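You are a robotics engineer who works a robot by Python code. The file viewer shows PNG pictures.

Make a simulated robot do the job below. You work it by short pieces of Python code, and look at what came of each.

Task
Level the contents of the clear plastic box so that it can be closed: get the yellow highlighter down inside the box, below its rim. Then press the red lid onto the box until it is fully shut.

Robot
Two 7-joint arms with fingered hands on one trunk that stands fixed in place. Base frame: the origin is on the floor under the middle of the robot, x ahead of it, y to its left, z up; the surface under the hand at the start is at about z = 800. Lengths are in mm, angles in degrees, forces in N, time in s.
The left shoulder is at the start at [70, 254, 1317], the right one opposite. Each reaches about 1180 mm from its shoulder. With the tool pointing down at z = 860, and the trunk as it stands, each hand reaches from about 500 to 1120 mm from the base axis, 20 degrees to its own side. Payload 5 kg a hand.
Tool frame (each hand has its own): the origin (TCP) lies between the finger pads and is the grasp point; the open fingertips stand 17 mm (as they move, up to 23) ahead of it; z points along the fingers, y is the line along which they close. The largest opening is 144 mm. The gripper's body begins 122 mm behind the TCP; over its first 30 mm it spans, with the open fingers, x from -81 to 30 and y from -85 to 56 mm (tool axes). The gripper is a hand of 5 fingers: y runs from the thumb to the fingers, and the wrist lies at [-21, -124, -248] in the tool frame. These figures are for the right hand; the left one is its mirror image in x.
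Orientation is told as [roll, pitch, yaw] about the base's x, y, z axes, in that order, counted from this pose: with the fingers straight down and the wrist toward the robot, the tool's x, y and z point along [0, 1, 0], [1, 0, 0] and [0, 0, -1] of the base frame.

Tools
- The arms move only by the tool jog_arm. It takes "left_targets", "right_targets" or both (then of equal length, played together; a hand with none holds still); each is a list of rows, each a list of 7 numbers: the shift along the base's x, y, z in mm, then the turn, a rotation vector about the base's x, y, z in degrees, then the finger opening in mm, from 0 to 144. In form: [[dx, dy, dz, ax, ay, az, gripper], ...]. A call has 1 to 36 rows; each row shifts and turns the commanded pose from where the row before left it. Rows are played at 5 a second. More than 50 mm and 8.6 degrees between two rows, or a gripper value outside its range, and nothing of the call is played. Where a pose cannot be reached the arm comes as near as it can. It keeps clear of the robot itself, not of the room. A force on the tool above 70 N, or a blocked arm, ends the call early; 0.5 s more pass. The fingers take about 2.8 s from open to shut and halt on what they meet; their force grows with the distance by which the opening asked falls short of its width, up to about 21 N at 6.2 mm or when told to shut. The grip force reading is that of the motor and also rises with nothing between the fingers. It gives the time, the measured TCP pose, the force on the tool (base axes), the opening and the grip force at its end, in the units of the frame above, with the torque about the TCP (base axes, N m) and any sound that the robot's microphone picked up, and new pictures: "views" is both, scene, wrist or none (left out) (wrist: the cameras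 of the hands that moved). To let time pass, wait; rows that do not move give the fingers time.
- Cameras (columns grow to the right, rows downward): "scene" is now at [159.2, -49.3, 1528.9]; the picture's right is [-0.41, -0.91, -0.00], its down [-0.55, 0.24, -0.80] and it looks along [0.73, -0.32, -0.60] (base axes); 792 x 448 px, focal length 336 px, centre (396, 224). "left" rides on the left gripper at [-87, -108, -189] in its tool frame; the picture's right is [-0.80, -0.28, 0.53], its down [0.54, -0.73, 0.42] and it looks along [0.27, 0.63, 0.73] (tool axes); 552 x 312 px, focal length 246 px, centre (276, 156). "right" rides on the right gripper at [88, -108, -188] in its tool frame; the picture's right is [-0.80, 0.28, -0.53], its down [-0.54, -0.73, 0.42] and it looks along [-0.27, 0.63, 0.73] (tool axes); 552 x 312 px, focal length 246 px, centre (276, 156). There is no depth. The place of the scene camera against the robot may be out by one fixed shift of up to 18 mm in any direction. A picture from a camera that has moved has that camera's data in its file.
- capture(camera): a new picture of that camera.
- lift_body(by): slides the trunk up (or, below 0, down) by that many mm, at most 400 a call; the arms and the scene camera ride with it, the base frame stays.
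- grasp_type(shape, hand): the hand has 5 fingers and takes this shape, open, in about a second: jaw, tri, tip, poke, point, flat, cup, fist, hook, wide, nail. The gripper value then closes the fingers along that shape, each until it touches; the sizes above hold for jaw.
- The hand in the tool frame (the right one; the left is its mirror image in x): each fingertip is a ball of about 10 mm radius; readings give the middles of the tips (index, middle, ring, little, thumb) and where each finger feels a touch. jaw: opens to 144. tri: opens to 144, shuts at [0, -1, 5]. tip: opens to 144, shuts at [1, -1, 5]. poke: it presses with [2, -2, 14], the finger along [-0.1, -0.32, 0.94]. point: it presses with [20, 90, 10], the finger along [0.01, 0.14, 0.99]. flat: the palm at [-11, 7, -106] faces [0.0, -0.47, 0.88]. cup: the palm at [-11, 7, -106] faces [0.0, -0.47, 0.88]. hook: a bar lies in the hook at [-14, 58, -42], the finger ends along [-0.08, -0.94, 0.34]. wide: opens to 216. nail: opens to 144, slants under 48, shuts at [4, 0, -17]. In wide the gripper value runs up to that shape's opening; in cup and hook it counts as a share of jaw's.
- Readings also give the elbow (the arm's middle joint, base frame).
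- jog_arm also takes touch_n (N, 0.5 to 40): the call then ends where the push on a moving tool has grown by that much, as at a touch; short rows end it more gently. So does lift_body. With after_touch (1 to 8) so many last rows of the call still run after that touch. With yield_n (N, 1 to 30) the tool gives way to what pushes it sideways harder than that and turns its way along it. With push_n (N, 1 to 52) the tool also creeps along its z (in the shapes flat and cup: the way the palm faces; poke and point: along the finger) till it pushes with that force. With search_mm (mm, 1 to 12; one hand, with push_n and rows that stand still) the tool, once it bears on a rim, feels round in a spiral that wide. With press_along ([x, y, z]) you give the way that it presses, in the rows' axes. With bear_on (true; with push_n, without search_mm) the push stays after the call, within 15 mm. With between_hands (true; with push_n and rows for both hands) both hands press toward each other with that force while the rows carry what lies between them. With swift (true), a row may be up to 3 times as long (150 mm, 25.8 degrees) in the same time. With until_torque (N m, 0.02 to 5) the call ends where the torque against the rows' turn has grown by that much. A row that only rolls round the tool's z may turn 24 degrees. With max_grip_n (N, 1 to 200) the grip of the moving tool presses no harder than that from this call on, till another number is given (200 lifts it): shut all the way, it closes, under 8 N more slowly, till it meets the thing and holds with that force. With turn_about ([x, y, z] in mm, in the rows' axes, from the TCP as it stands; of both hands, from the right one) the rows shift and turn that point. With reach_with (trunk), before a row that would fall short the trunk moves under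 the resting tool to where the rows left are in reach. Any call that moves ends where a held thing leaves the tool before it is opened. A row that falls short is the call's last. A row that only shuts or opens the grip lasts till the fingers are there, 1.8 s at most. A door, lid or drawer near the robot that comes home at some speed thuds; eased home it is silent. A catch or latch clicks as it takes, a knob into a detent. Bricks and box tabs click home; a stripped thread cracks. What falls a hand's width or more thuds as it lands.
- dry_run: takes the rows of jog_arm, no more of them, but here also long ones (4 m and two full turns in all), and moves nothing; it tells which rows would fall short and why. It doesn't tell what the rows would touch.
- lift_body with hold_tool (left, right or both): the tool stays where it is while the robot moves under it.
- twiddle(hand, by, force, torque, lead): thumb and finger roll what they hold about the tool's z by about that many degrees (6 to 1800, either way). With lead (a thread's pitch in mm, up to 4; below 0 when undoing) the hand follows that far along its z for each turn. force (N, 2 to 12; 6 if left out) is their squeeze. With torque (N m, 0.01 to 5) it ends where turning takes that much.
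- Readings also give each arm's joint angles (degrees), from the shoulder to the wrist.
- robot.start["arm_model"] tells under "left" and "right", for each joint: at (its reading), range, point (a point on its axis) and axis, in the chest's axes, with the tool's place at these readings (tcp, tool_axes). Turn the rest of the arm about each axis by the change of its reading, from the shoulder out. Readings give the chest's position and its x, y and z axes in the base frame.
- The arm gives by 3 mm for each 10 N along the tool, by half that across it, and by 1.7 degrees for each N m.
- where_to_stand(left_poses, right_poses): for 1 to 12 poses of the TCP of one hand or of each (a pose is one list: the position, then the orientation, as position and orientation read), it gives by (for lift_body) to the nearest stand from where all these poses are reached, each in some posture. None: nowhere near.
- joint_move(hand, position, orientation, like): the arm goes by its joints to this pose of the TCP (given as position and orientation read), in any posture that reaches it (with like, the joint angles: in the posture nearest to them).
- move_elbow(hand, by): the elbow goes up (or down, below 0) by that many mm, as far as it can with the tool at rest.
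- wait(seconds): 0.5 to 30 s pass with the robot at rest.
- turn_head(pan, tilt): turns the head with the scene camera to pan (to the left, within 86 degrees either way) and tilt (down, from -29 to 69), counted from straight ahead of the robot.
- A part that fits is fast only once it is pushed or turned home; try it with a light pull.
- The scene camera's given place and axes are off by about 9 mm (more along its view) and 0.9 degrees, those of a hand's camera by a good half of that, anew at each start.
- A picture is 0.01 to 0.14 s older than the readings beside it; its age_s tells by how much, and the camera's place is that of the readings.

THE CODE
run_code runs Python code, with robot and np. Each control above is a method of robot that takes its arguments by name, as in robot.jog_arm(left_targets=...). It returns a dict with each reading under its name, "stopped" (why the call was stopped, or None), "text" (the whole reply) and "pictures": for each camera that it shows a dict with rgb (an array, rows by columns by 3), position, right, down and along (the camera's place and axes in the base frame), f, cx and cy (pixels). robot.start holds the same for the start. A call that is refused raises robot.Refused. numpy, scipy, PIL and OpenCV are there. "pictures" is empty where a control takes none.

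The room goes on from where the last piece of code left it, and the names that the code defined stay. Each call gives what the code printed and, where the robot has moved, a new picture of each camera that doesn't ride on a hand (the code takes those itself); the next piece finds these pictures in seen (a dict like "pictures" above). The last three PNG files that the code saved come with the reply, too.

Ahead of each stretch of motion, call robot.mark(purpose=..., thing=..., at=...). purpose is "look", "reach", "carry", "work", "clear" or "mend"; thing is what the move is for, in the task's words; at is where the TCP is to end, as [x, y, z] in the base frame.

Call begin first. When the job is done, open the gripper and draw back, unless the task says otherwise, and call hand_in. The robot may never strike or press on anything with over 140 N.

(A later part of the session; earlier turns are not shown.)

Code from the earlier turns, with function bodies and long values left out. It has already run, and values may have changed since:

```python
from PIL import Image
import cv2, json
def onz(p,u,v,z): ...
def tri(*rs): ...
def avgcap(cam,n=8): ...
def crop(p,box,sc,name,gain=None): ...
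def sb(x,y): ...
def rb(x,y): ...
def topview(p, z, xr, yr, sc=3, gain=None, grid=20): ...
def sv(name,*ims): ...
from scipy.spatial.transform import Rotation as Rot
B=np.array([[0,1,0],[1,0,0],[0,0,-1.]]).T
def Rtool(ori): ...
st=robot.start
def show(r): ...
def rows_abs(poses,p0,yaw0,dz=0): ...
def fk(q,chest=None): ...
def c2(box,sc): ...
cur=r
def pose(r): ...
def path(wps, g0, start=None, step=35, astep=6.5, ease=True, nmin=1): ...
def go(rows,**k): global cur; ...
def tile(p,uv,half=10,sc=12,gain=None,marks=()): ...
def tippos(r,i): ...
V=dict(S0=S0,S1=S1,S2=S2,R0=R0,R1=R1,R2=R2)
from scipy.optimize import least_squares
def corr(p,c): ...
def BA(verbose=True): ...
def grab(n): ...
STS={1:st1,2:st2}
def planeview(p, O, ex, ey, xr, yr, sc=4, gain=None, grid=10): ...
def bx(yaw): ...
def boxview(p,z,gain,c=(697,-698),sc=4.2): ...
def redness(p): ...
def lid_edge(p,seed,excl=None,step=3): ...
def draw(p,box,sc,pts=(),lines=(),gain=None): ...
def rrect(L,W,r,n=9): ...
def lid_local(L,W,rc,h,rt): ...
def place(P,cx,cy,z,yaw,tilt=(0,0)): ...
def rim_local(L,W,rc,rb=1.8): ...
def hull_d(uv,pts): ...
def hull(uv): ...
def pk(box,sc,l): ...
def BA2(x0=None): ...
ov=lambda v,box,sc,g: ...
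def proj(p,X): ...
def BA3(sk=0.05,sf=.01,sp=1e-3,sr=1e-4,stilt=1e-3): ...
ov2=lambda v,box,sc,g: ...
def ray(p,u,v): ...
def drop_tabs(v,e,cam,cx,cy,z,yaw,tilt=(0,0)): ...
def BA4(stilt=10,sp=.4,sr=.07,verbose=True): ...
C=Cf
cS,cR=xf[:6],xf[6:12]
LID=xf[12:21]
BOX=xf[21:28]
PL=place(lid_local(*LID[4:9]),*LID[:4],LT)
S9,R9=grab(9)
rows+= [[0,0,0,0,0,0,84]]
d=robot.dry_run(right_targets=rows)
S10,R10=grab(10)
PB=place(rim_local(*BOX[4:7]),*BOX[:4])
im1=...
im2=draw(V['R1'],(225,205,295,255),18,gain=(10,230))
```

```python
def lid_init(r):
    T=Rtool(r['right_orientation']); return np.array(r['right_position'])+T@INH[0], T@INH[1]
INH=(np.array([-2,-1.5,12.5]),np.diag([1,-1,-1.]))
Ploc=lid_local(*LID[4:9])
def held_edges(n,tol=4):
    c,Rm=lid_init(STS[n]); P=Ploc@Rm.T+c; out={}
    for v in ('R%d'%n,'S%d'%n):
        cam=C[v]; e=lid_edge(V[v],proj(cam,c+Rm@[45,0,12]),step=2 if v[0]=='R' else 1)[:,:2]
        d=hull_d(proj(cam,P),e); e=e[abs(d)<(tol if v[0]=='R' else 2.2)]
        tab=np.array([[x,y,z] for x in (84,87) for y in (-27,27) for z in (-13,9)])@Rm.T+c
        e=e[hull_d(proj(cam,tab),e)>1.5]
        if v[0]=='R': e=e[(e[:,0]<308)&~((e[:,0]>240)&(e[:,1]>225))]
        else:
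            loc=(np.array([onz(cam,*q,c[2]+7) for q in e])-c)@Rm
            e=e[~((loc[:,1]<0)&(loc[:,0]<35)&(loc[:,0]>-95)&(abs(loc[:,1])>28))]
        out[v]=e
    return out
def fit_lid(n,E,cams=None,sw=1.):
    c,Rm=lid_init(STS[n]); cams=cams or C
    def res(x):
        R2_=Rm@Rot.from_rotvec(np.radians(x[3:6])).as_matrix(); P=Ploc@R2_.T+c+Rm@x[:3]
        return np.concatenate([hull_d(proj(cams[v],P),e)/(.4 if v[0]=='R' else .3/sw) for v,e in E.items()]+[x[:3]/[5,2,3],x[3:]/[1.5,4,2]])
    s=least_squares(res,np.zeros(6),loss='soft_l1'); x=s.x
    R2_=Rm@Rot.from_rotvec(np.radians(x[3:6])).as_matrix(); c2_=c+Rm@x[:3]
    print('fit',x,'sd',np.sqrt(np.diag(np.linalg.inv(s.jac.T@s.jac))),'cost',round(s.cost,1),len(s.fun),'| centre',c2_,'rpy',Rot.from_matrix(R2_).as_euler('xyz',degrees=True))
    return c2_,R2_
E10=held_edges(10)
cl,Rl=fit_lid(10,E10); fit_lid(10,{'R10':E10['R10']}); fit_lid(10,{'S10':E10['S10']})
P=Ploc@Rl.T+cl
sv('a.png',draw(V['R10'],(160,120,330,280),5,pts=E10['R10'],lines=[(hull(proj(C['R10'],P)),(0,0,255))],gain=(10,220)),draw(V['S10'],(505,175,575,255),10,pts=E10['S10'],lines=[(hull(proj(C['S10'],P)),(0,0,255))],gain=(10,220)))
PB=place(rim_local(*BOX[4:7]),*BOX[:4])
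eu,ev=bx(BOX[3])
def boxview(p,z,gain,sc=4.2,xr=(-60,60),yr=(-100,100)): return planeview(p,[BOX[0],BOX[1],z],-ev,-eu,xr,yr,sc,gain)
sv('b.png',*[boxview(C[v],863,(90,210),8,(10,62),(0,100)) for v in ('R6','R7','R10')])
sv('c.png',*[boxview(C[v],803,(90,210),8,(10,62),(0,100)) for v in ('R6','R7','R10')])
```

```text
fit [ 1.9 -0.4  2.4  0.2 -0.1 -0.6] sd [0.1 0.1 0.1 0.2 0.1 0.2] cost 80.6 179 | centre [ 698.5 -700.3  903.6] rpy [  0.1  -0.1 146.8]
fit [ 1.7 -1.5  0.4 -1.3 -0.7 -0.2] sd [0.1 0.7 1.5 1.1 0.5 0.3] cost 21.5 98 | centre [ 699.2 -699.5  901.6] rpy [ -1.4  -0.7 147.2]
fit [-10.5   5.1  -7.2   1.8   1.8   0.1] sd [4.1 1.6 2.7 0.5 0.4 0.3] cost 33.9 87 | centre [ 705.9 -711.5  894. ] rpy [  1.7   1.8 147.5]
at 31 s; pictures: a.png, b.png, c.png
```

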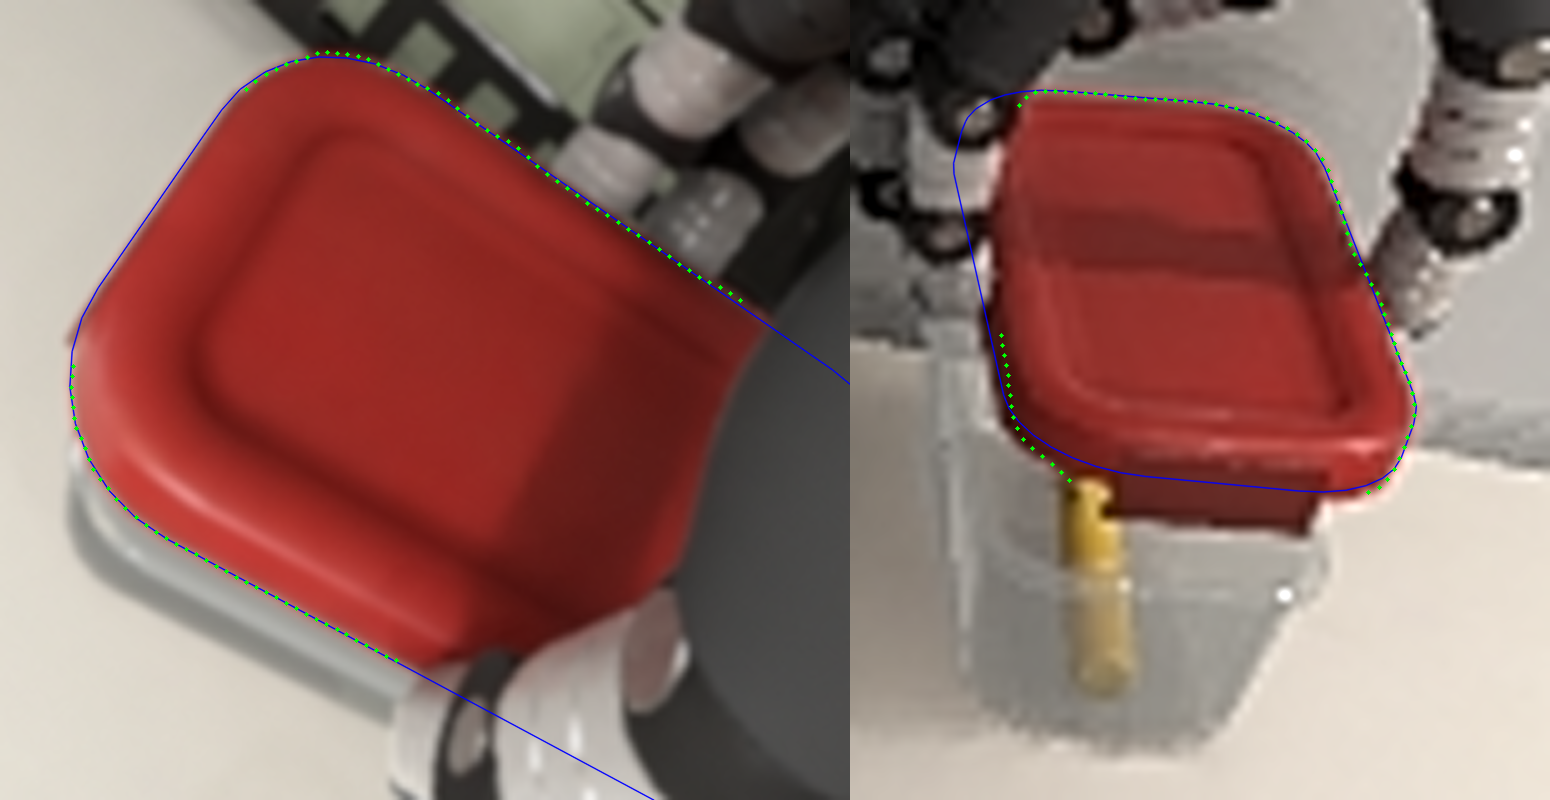

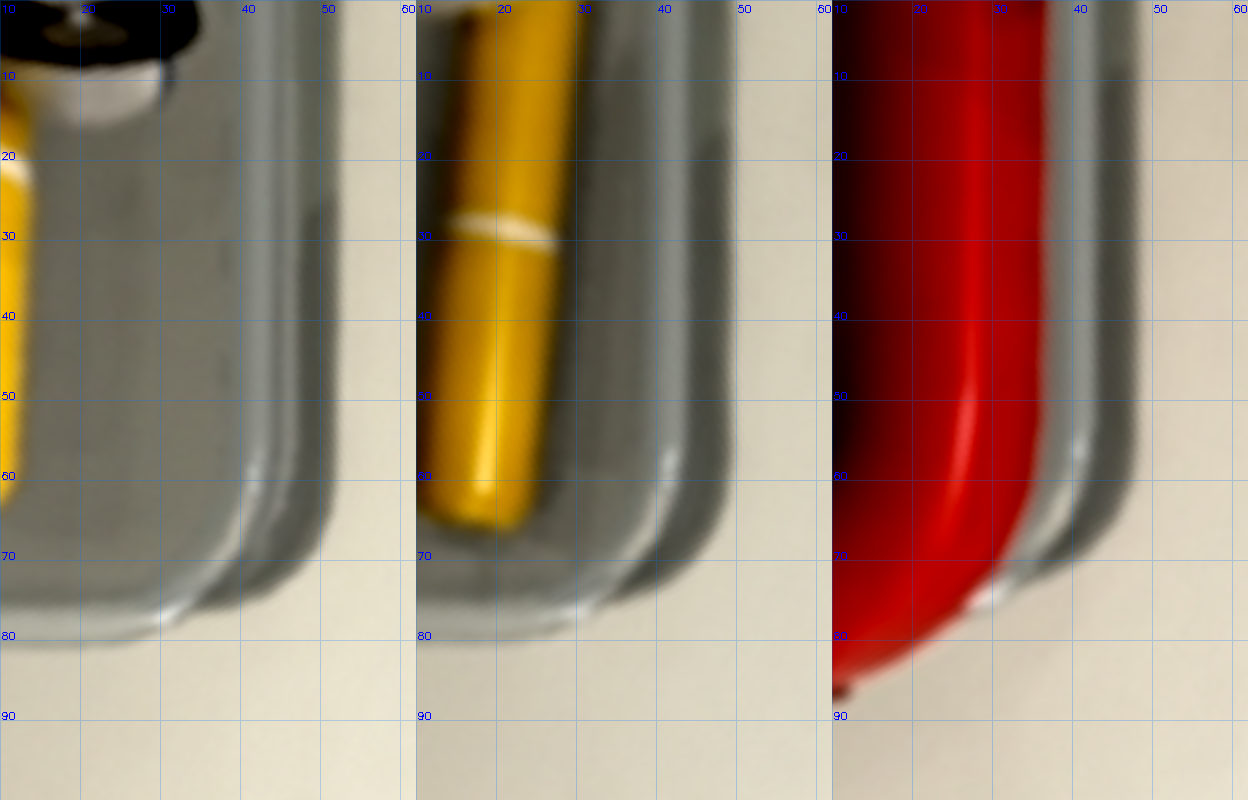

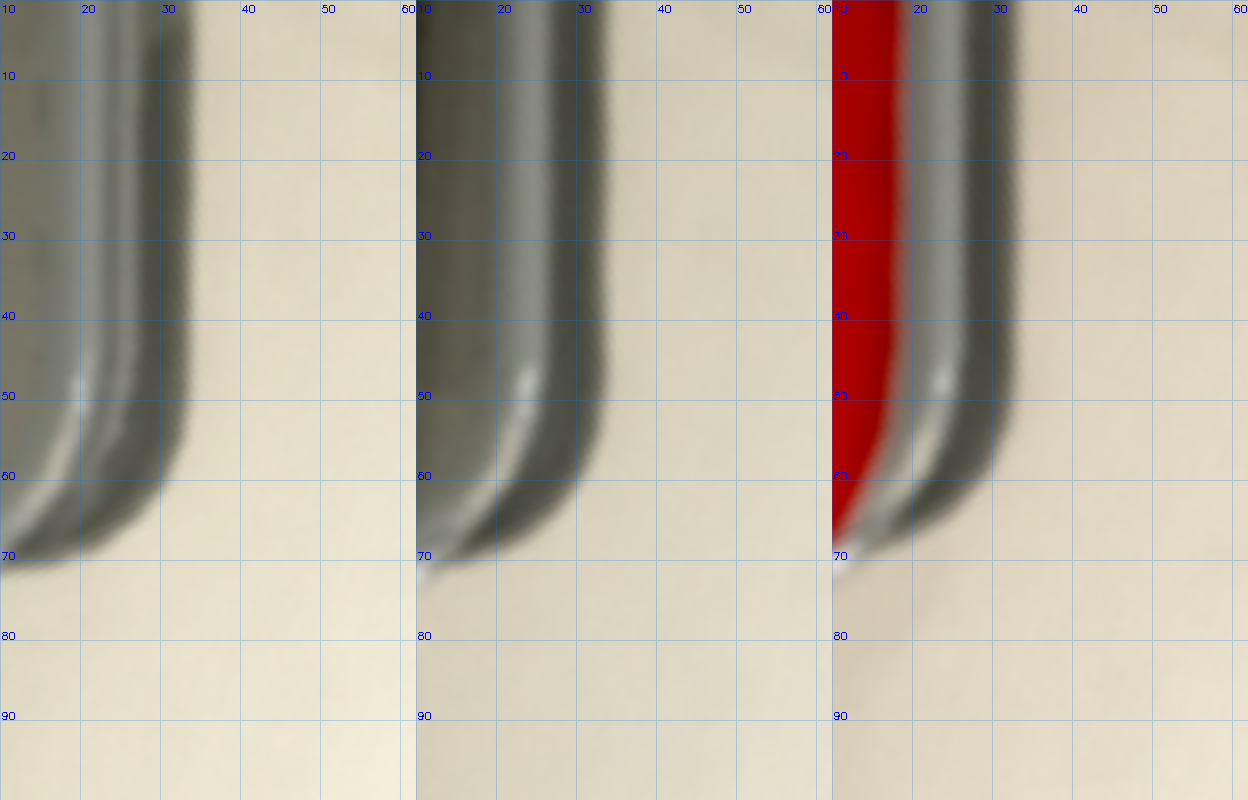

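```python
robot.mark(purpose='carry',thing='red lid',at=[703,-700,875])
go([[1.5,-0.3,-5,0,0,0.2,84],[1.8,-0.4,-8,0,0,0.3,84],[1.0,-0.2,-6,0,0,0.1,84],[0,0,-2.5,0,0,0,84],[0,0,0,0,0,0,84],[0,0,0,0,0,0,84]])
S11,R11=grab(11)
INH=(np.array([-0.2,-1.5,11.3]),np.diag([1,-1,-1.]))
E11=held_edges(11); cl,Rl=fit_lid(11,E11); fit_lid(11,{'R11':E11['R11']})
P=Ploc@Rl.T+cl
sv('a.png',draw(V['R11'],(160,120,330,280),5,lines=[(hull(proj(C['R11'],P)),(0,0,255))],gain=(10,220)),draw(V['S11'],(505,175,575,255),10,gain=(10,220)))
sv('c.png',*[boxview(C[v],803,(90,210),8,(10,62),(0,100)) for v in ('R6','R10','R11')])
```

```text
stopped None
time_s 32.0
right_position [706.5, -701.9, 893.5]
right_orientation [0.1, 0.0, 57.7]
right_wrist_force [0.6, -0.4, -0.1]
right_moment [0.0, 0.0, 0.0]
right_grip_width 92.9
right_gripper_force 12.3
right_fingertips [[12.1, 55.0, 5.2], [-12.0, 55.1, 5.7], [-35.2, -5.8, -93.1], [-53.0, -7.7, -99.3], [0.4, -58.6, 4.9]]
right_joint angles [-51.7, 133.5, -10.5, 61.8, 21.0, 64.1, 67.6]
right_elbow [338.6, -597.5, 1356.5]
chest position [6.9, -4.5, 1187.6]
  >> right_touch: [[12.1, 46.3, 6.2], [-13.1, 46.4, 6.2], -, -, [0.3, -50.1, 5.2]]
fit [ 2.2  0.1 -0.7 -0.7 -0.6 -0.6] sd [0.1 0.1 0.1 0.2 0.1 0.2] cost 66.6 175 | centre [ 703.9 -702.2  881.5] rpy [ -0.7  -0.7 147.1]
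fit [ 2.1 -1.2 -3.4 -2.9 -1.6 -0.3] sd [0.1 0.8 1.6 1.2 0.5 0.3] cost 17.8 96 | centre [ 704.8 -701.1  878.9] rpy [ -2.9  -1.7 147.5]
at 32 s; pictures: scene, a.png, c.png
```

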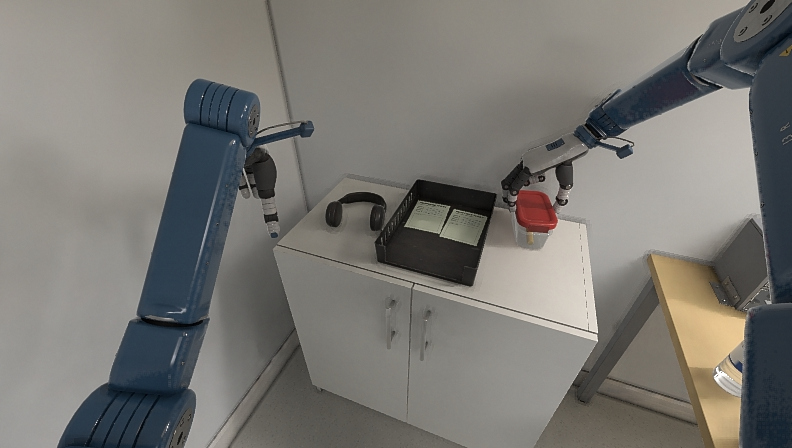

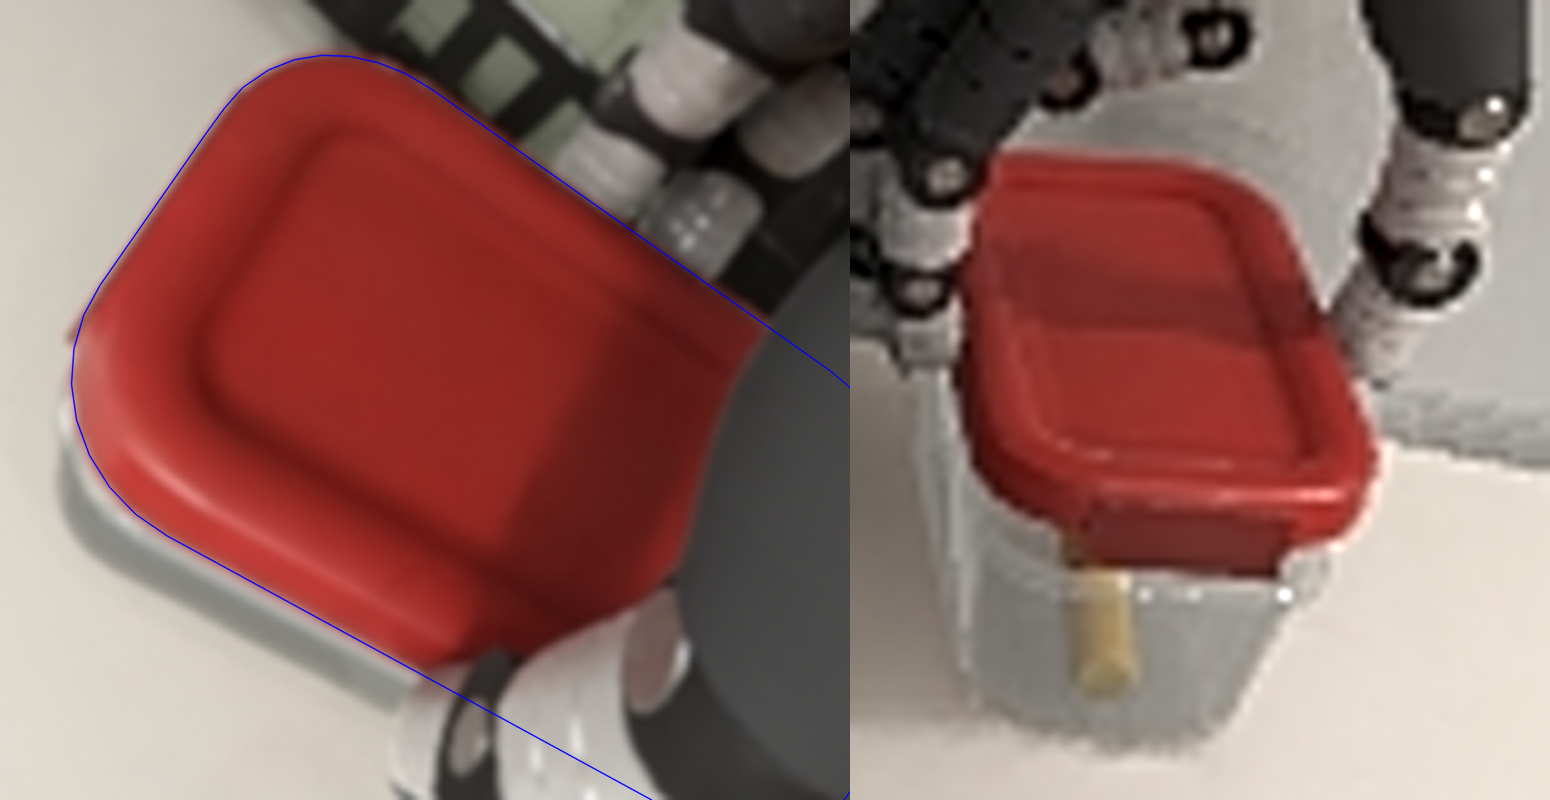

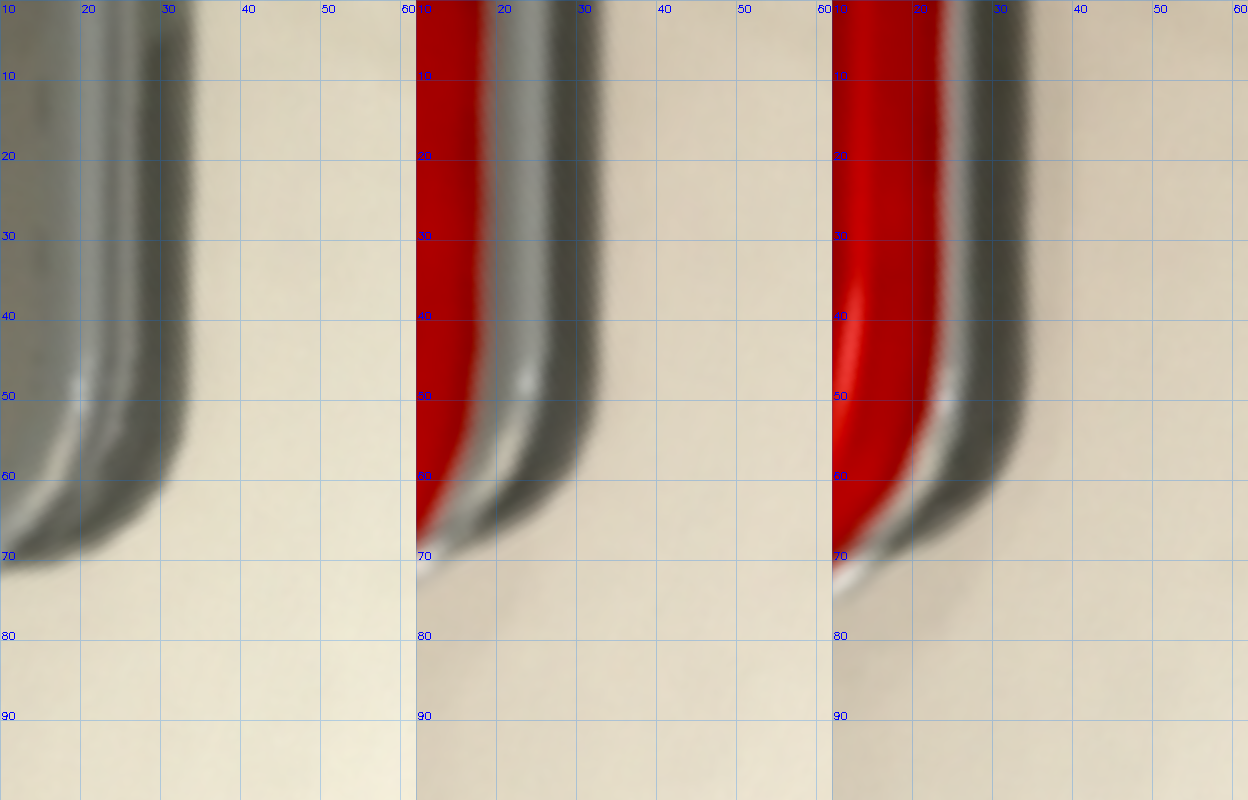

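```python
def campose_tcp(p):
    # TCP pose implied by the picture's own camera data
    Mc=np.array([p['right'],p['down'],p['along']]).T
    return np.array(p['position'])-Mc@CT[0], Mc@CT[1]
T0=Rtool(st['right_orientation']); Mc=np.array([V['R0']['right'],V['R0']['down'],V['R0']['along']]).T
CT=(Mc.T@(np.array(V['R0']['position'])-st['right_position']),Mc.T@T0)
for n in range(2,12):
    pp,TT=campose_tcp(V['R%d'%n]); print(n,pp,pp-STS[n]['right_position'],Rot.from_matrix(TT@B.T).as_euler('xyz',degrees=True)-STS[n]['right_orientation'])
q=robot.capture(camera='right'); print(q['text']); print(campose_tcp(q['pictures']['right'])[0])
a=np.asarray(q['pictures']['right']['rgb'],float); print(np.abs(a-V['R11']['rgb']).mean())
```

```text
2 [ 714.5 -698.1  946.3] [0.4 0.3 1. ] [-0.  -0.1  0.1]
3 [ 742.3 -727.7  878.7] [-0.1 -1.7 -0.5] [-0.   0.  -0.1]
4 [ 746.3 -729.   876.7] [ 3.3 -1.4 -0.8] [ 0.  -0.  -0.2]
5 [ 696.5 -697.2  887.4] [ 0.7  0.3 -1.1] [ 0.   0.  -0.2]
6 [ 699.6 -702.9  861.5] [0.5 1.9 0.1] [-0.2 -0.   0.1]
7 [ 699.  -700.8  898.3] [-0.2  1.1 -1.9] [0. 0. 0.]
8 [ 544.7 -573.   823. ] [ 0.5 -0.8 -1.9] [ 0.  -0.  -0.2]
9 [ 551.  -574.6  819.6] [-0.7 -1.3 -1.8] [-0.1  0.  -0.2]
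10 [ 701.6 -699.   912.6] [ 2.7  0.3 -1.1] [-0.1  0.1 -0.1]
11 [ 706.7 -701.4  891.9] [ 0.2  0.5 -1.6] [-0.1  0.   0.1]
taken
[ 706.7 -701.4  891.9]
7.685378408997069
at 32 s; pictures: none, as the robot has not moved
```

```python
V['R11']=avgcap('right',16); C['R11']=corr(V['R11'],cR)
def bv(cam,z,L,W,r,off=(0,0),gain=(60,220),sc=9,xr=(0,58),yr=(0,95),dyaw=0):
    a=boxview(cam,z,gain,sc,xr,yr)
    q=rrect(L,W,r,15); q=q@Rot.from_euler('z',dyaw,degrees=True).as_matrix()[:2,:2].T
    pts=np.stack([(-q[:,1]+off[0]-xr[0])*sc,(-q[:,0]+off[1]-yr[0])*sc],1)
    cv2.polylines(a,[np.round(pts*8).astype(np.int32)],True,(0,255,0),1,cv2.LINE_AA,3); return a
sv('a.png',bv(C['R6'],862,161,88.5,26.2,(-.7,0)),bv(C['R11'],862,161,88.5,26.2,(0,0)),bv(C['R11'],881,169,96.5,30.2,(0,0),(20,220)))
sv('b.png',bv(C['R6'],862,161,88.5,26.2,(-.7,0),(80,200),4.8,(-60,60),(-100,100)),bv(C['R7'],862,161,88.5,26.2,(-.7,0),(80,200),4.8,(-60,60),(-100,100)),bv(C['R3'],862,161,88.5,26.2,(-.7,0),(60,180),4.8,(-60,60),(-100,100)))
sv('c.png',bv(C['R11'],892.5,166,93.5,28.7,(0,0),(10,200),7,(-60,60),(-30,100)))
```

```text
at 32 s; pictures: a.png, b.png, c.png
```

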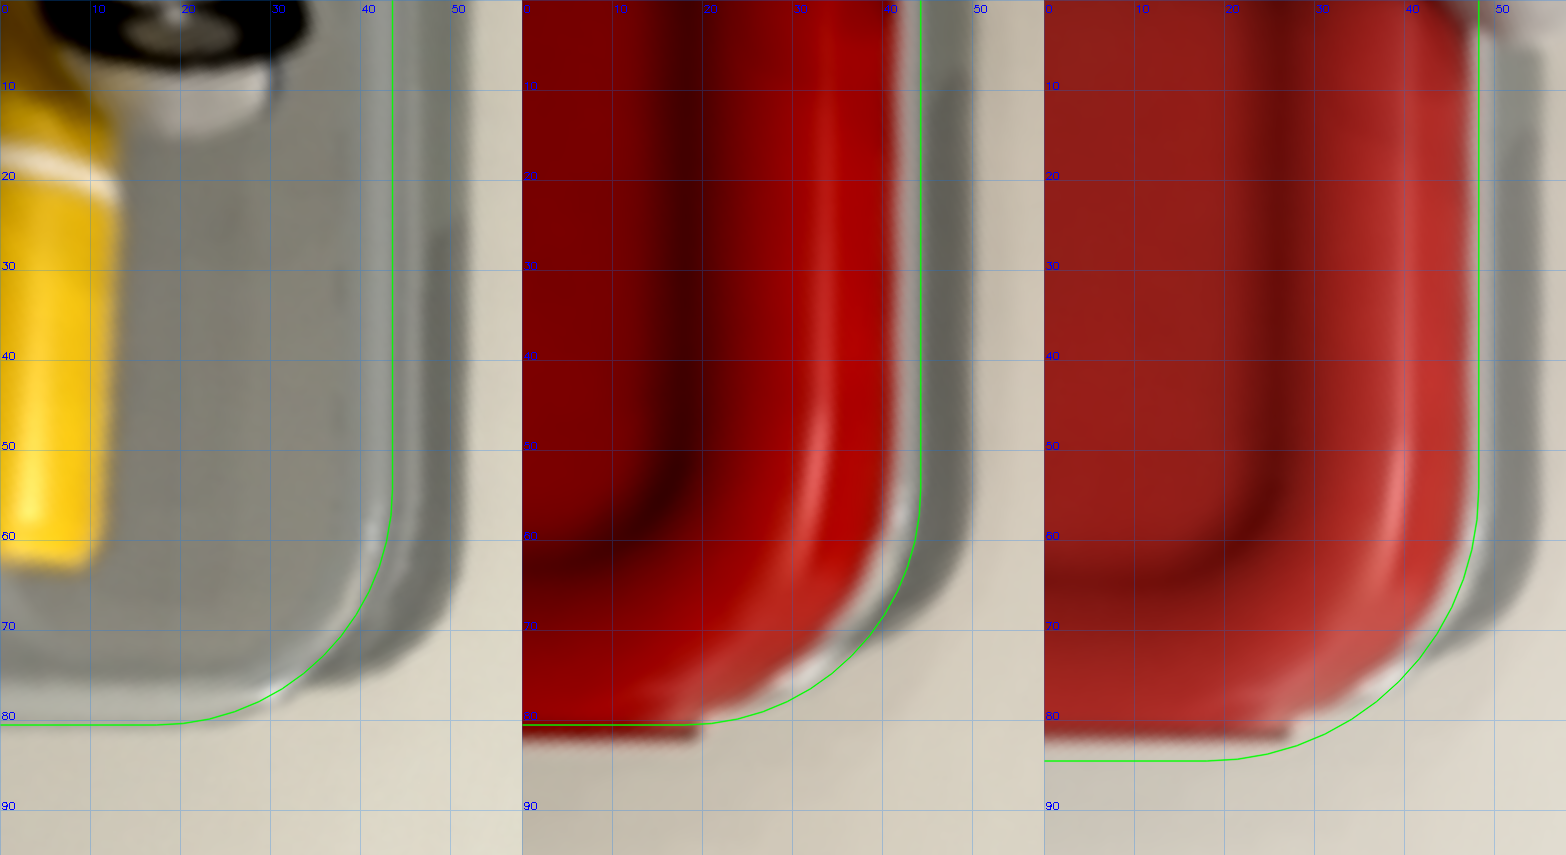

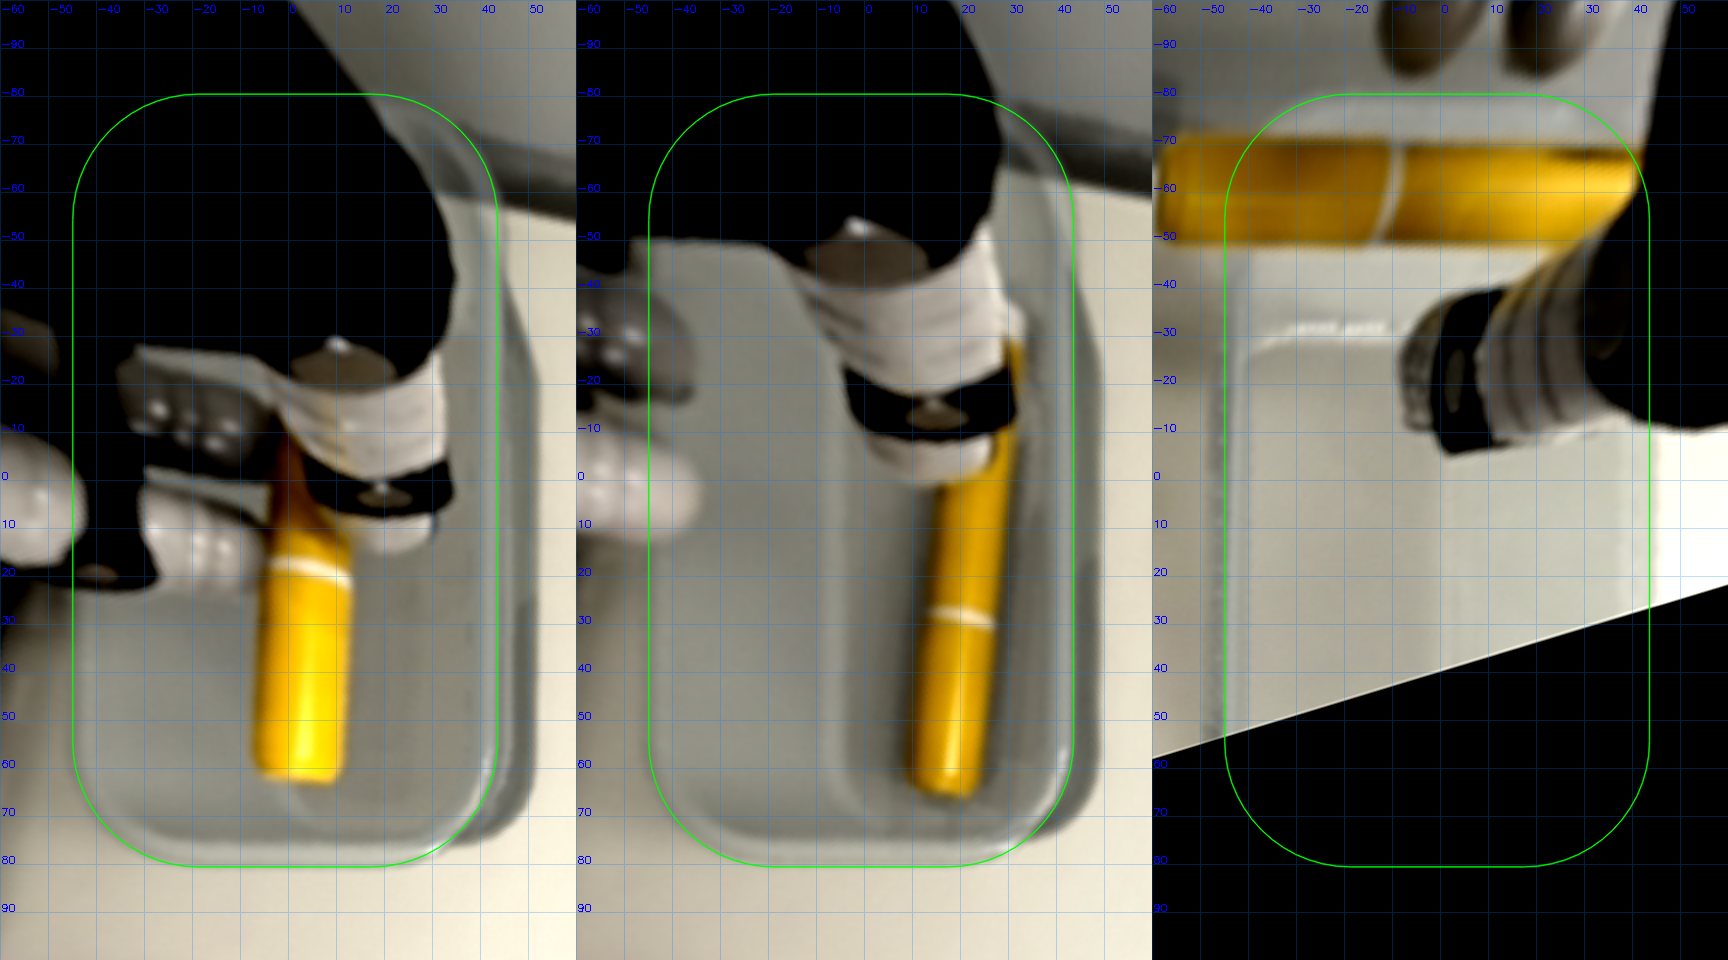

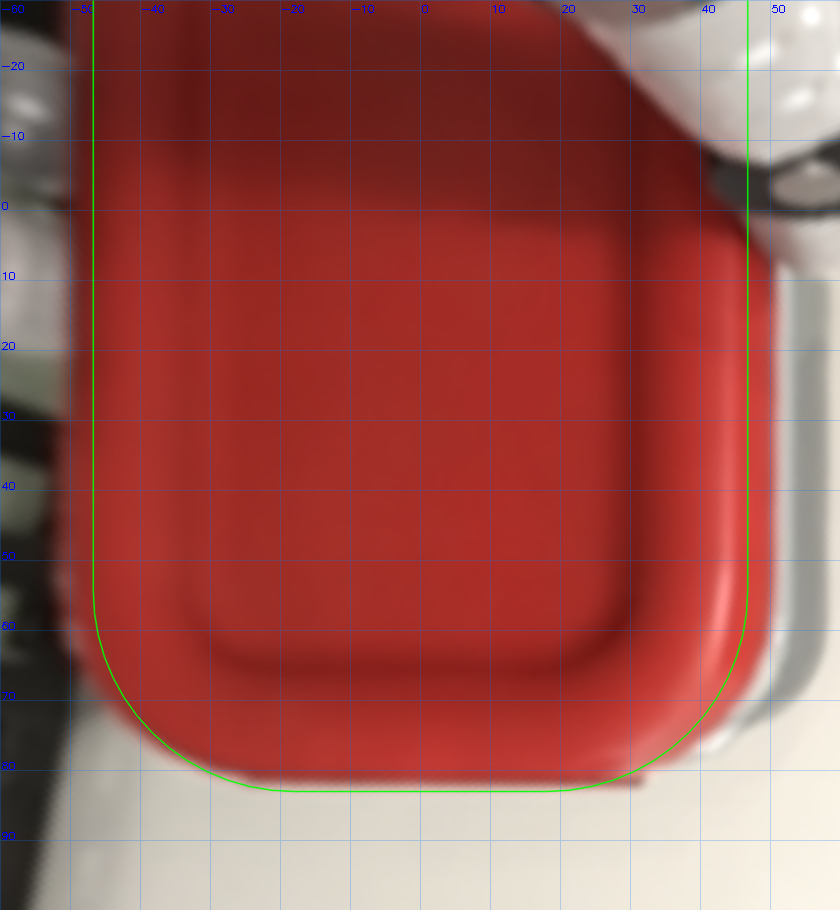

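```python
robot.mark(purpose='carry',thing='red lid',at=[703,-701,868])
go([[-2.5,0.3,-1,0,0,0.3,84]]+[[0,0,-2.5,0,0,0,84]]*5+[[0,0,0,0,0,0,84]]*2,touch_n=3)
S12,R12=grab(12)
def pair(n,ref=11):
    sv('a.png',draw(V['R%d'%n],(160,120,330,280),5,pts=E11['R11'][::2],gain=(10,220)),draw(V['S%d'%n],(505,180,575,260),10,gain=(10,220)))
pair(12)
z=cur['right_position'][2]
sv('b.png',bv(C['R12'],803,140,67.4,20,(0,0)),bv(C['R11'],803,140,67.4,20,(0,0)),bv(C['R12'],867.5,169,96.5,30.2,(0,0),(20,220)))
```

```text
stopped None
time_s 33.8
right_position [702.4, -700.0, 877.3]
right_orientation [0.2, 0.0, 58.4]
right_wrist_force [-0.2, 1.1, -1.1]
right_moment [0.0, 0.02, 0.0]
right_grip_width 92.9
right_gripper_force 11.9
right_fingertips [[12.9, 55.6, 6.0], [-12.0, 55.1, 5.7], [-35.2, -5.8, -93.1], [-53.0, -7.7, -99.3], [0.4, -58.6, 4.9]]
right_joint angles [-52.8, 132.9, -9.8, 62.0, 20.9, 63.6, 66.5]
right_elbow [340.5, -600.8, 1351.5]
chest position [6.9, -4.5, 1187.6]
  >> right_touch: [[13.8, 47.0, 6.0], [-12.0, 48.0, 5.4], -, -, [-0.5, -50.4, 5.3]]
at 34 s; pictures: scene, a.png, b.png
```

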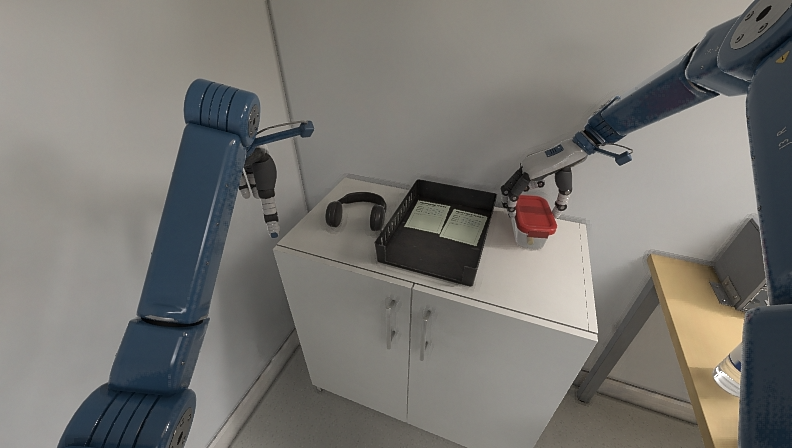

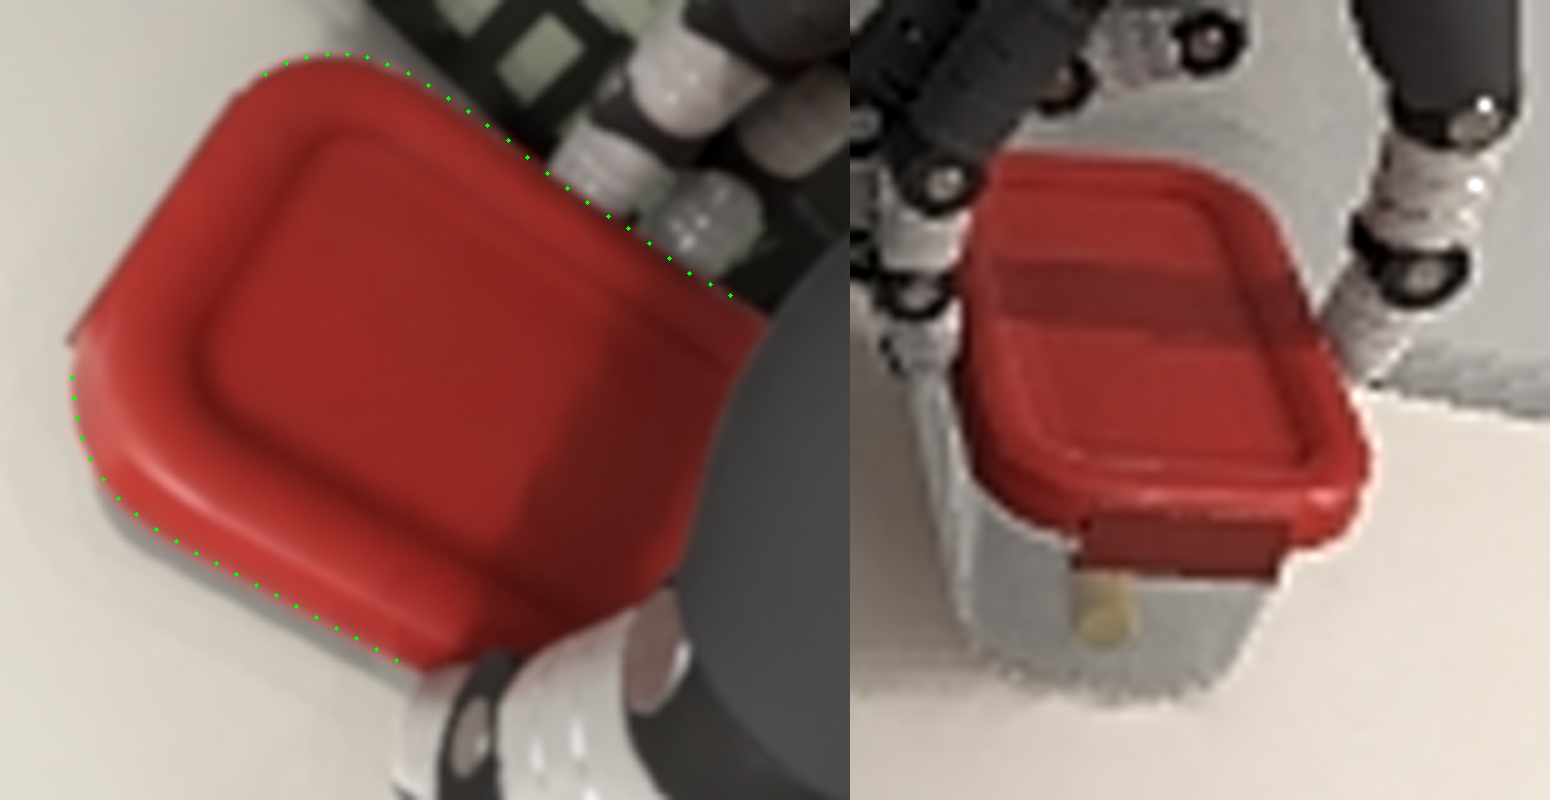

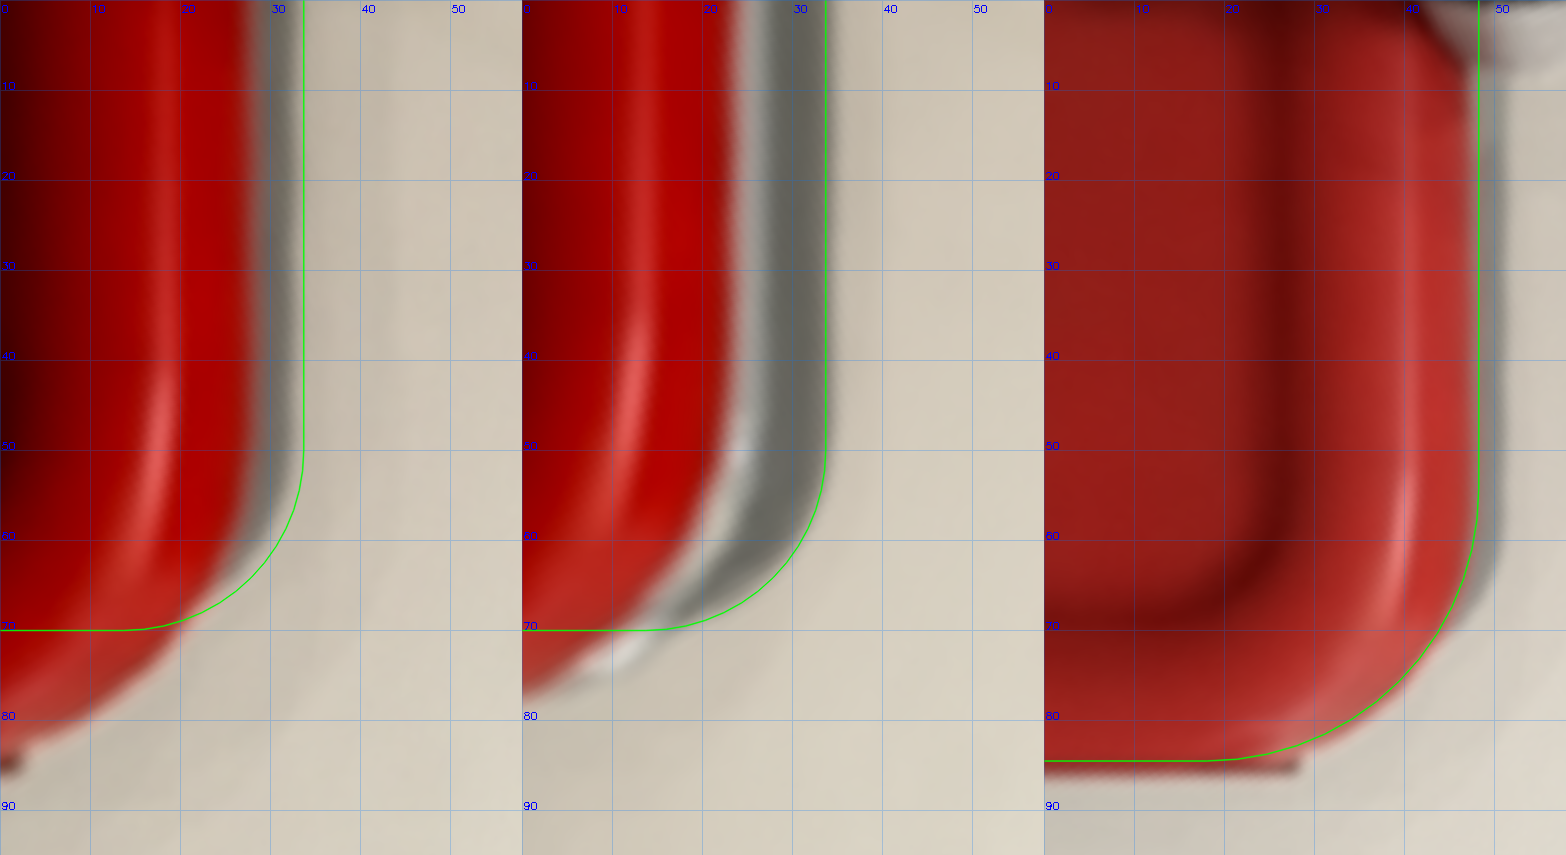

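```python
go([[0.4,-0.2,-2,0,0,0,84]]+[[0,0,-2,0,0,0,84]]*9,touch_n=4)
print(cur['text'].split('left_position')[0]); print([l for l in cur['text'].split('\n') if not l.startswith(('left','right','chest','head','trunk'))])
S13,R13=grab(13); pair(13)
print(campose_tcp(V['R13'])[0])
```

```text
stopped stopped in row 4 (right hand): the force on the tool changed by as much as was asked; the commanded pose now lies on the row's line, as far along as the tool got
time_s 35.1
right_position [703.3, -700.0, 876.7]
right_orientation [0.1, -0.2, 58.4]
right_wrist_force [0.1, -0.1, 2.1]
right_moment [0.11, -0.05, -0.01]
right_grip_width 92.8
right_gripper_force 11.9
right_fingertips [[12.9, 55.6, 6.0], [-12.0, 55.1, 5.7], [-35.2, -5.8, -93.1], [-53.0, -7.7, -99.3], [1.1, -59.0, 4.7]]
right_joint angles [-53.3, 132.8, -9.4, 61.7, 21.0, 63.6, 66.5]
right_elbow [345.1, -599.8, 1347.5]
chest position [6.7, -4.4, 1187.6]
  >> right_touch: [[13.6, 46.8, 5.6], [-11.9, 46.8, 6.1], -, -, [-0.4, -51.4, 4.5]]
time_s: 35.1

['time_s: 35.1', "stopped in row 4 (right hand): the force on the tool changed by as much as was asked; the commanded pose now lies on the row's line, as far along as the tool got"]
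[ 705.4 -698.3  875.3]
at 35 s; pictures: scene, a.png
```

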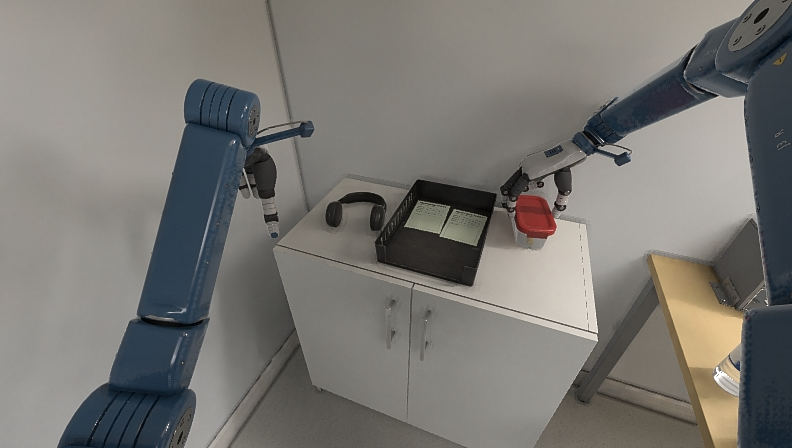

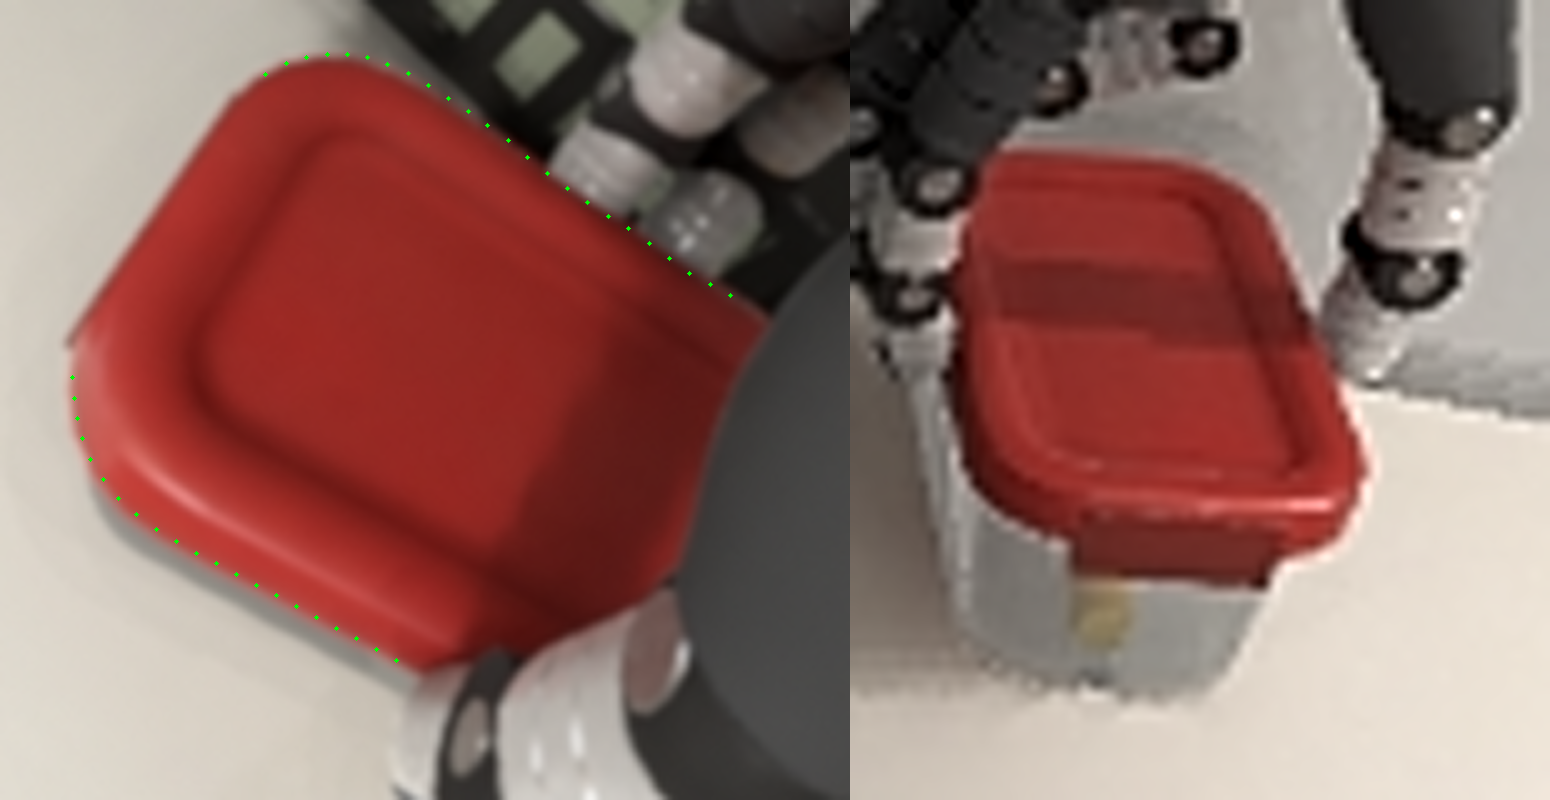

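```python
robot.mark(purpose='work',thing='red lid',at=[703,-700,868])
go([[0,0,-1,0,0,0,84]]*3+[[0,0,0,0,0,0,84]]*3)
def contact(r):
    F=np.array(r['right_wrist_force']);M=np.array(r['right_moment'])*1000
    rx,ry=-M[1]/F[2],M[0]/F[2]; v=np.array([rx,ry,0]); print('Fz',F[2],'contact u (far+), v (left+):',round(v@eu),round(v@ev),' lateral force u,v',round(F@eu,1),round(F@ev,1))
contact(cur); print([l for l in cur['text'].split('\n') if not l.startswith(('left','right','chest','head','trunk'))])
S14,R14=grab(14); pair(14); print(campose_tcp(V['R14'])[0])
```

```text
stopped None
time_s 36.5
right_position [703.3, -699.8, 874.8]
right_orientation [0.2, -0.4, 58.4]
right_wrist_force [-0.4, 0.8, 6.8]
right_moment [0.17, -0.08, 0.02]
right_grip_width 92.7
right_gripper_force 12.0
right_fingertips [[12.9, 55.6, 6.0], [-12.0, 55.1, 5.7], [-35.2, -5.8, -93.1], [-53.0, -7.7, -99.3], [1.1, -59.0, 4.7]]
right_joint angles [-53.6, 132.6, -9.2, 61.4, 21.1, 63.8, 66.3]
right_elbow [341.1, -603.6, 1347.3]
chest position [7.3, -2.4, 1189.0]
  >> right_touch: [[12.4, 47.8, 6.0], [-12.2, 47.1, 6.1], -, -, [0.2, -50.6, 3.7]]
Fz 6.8 contact u (far+), v (left+): -3 27  lateral force u,v -0.8 0.5
['time_s: 36.5']
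[ 704.7 -699.   873.9]
at 36 s; pictures: scene, a.png
```

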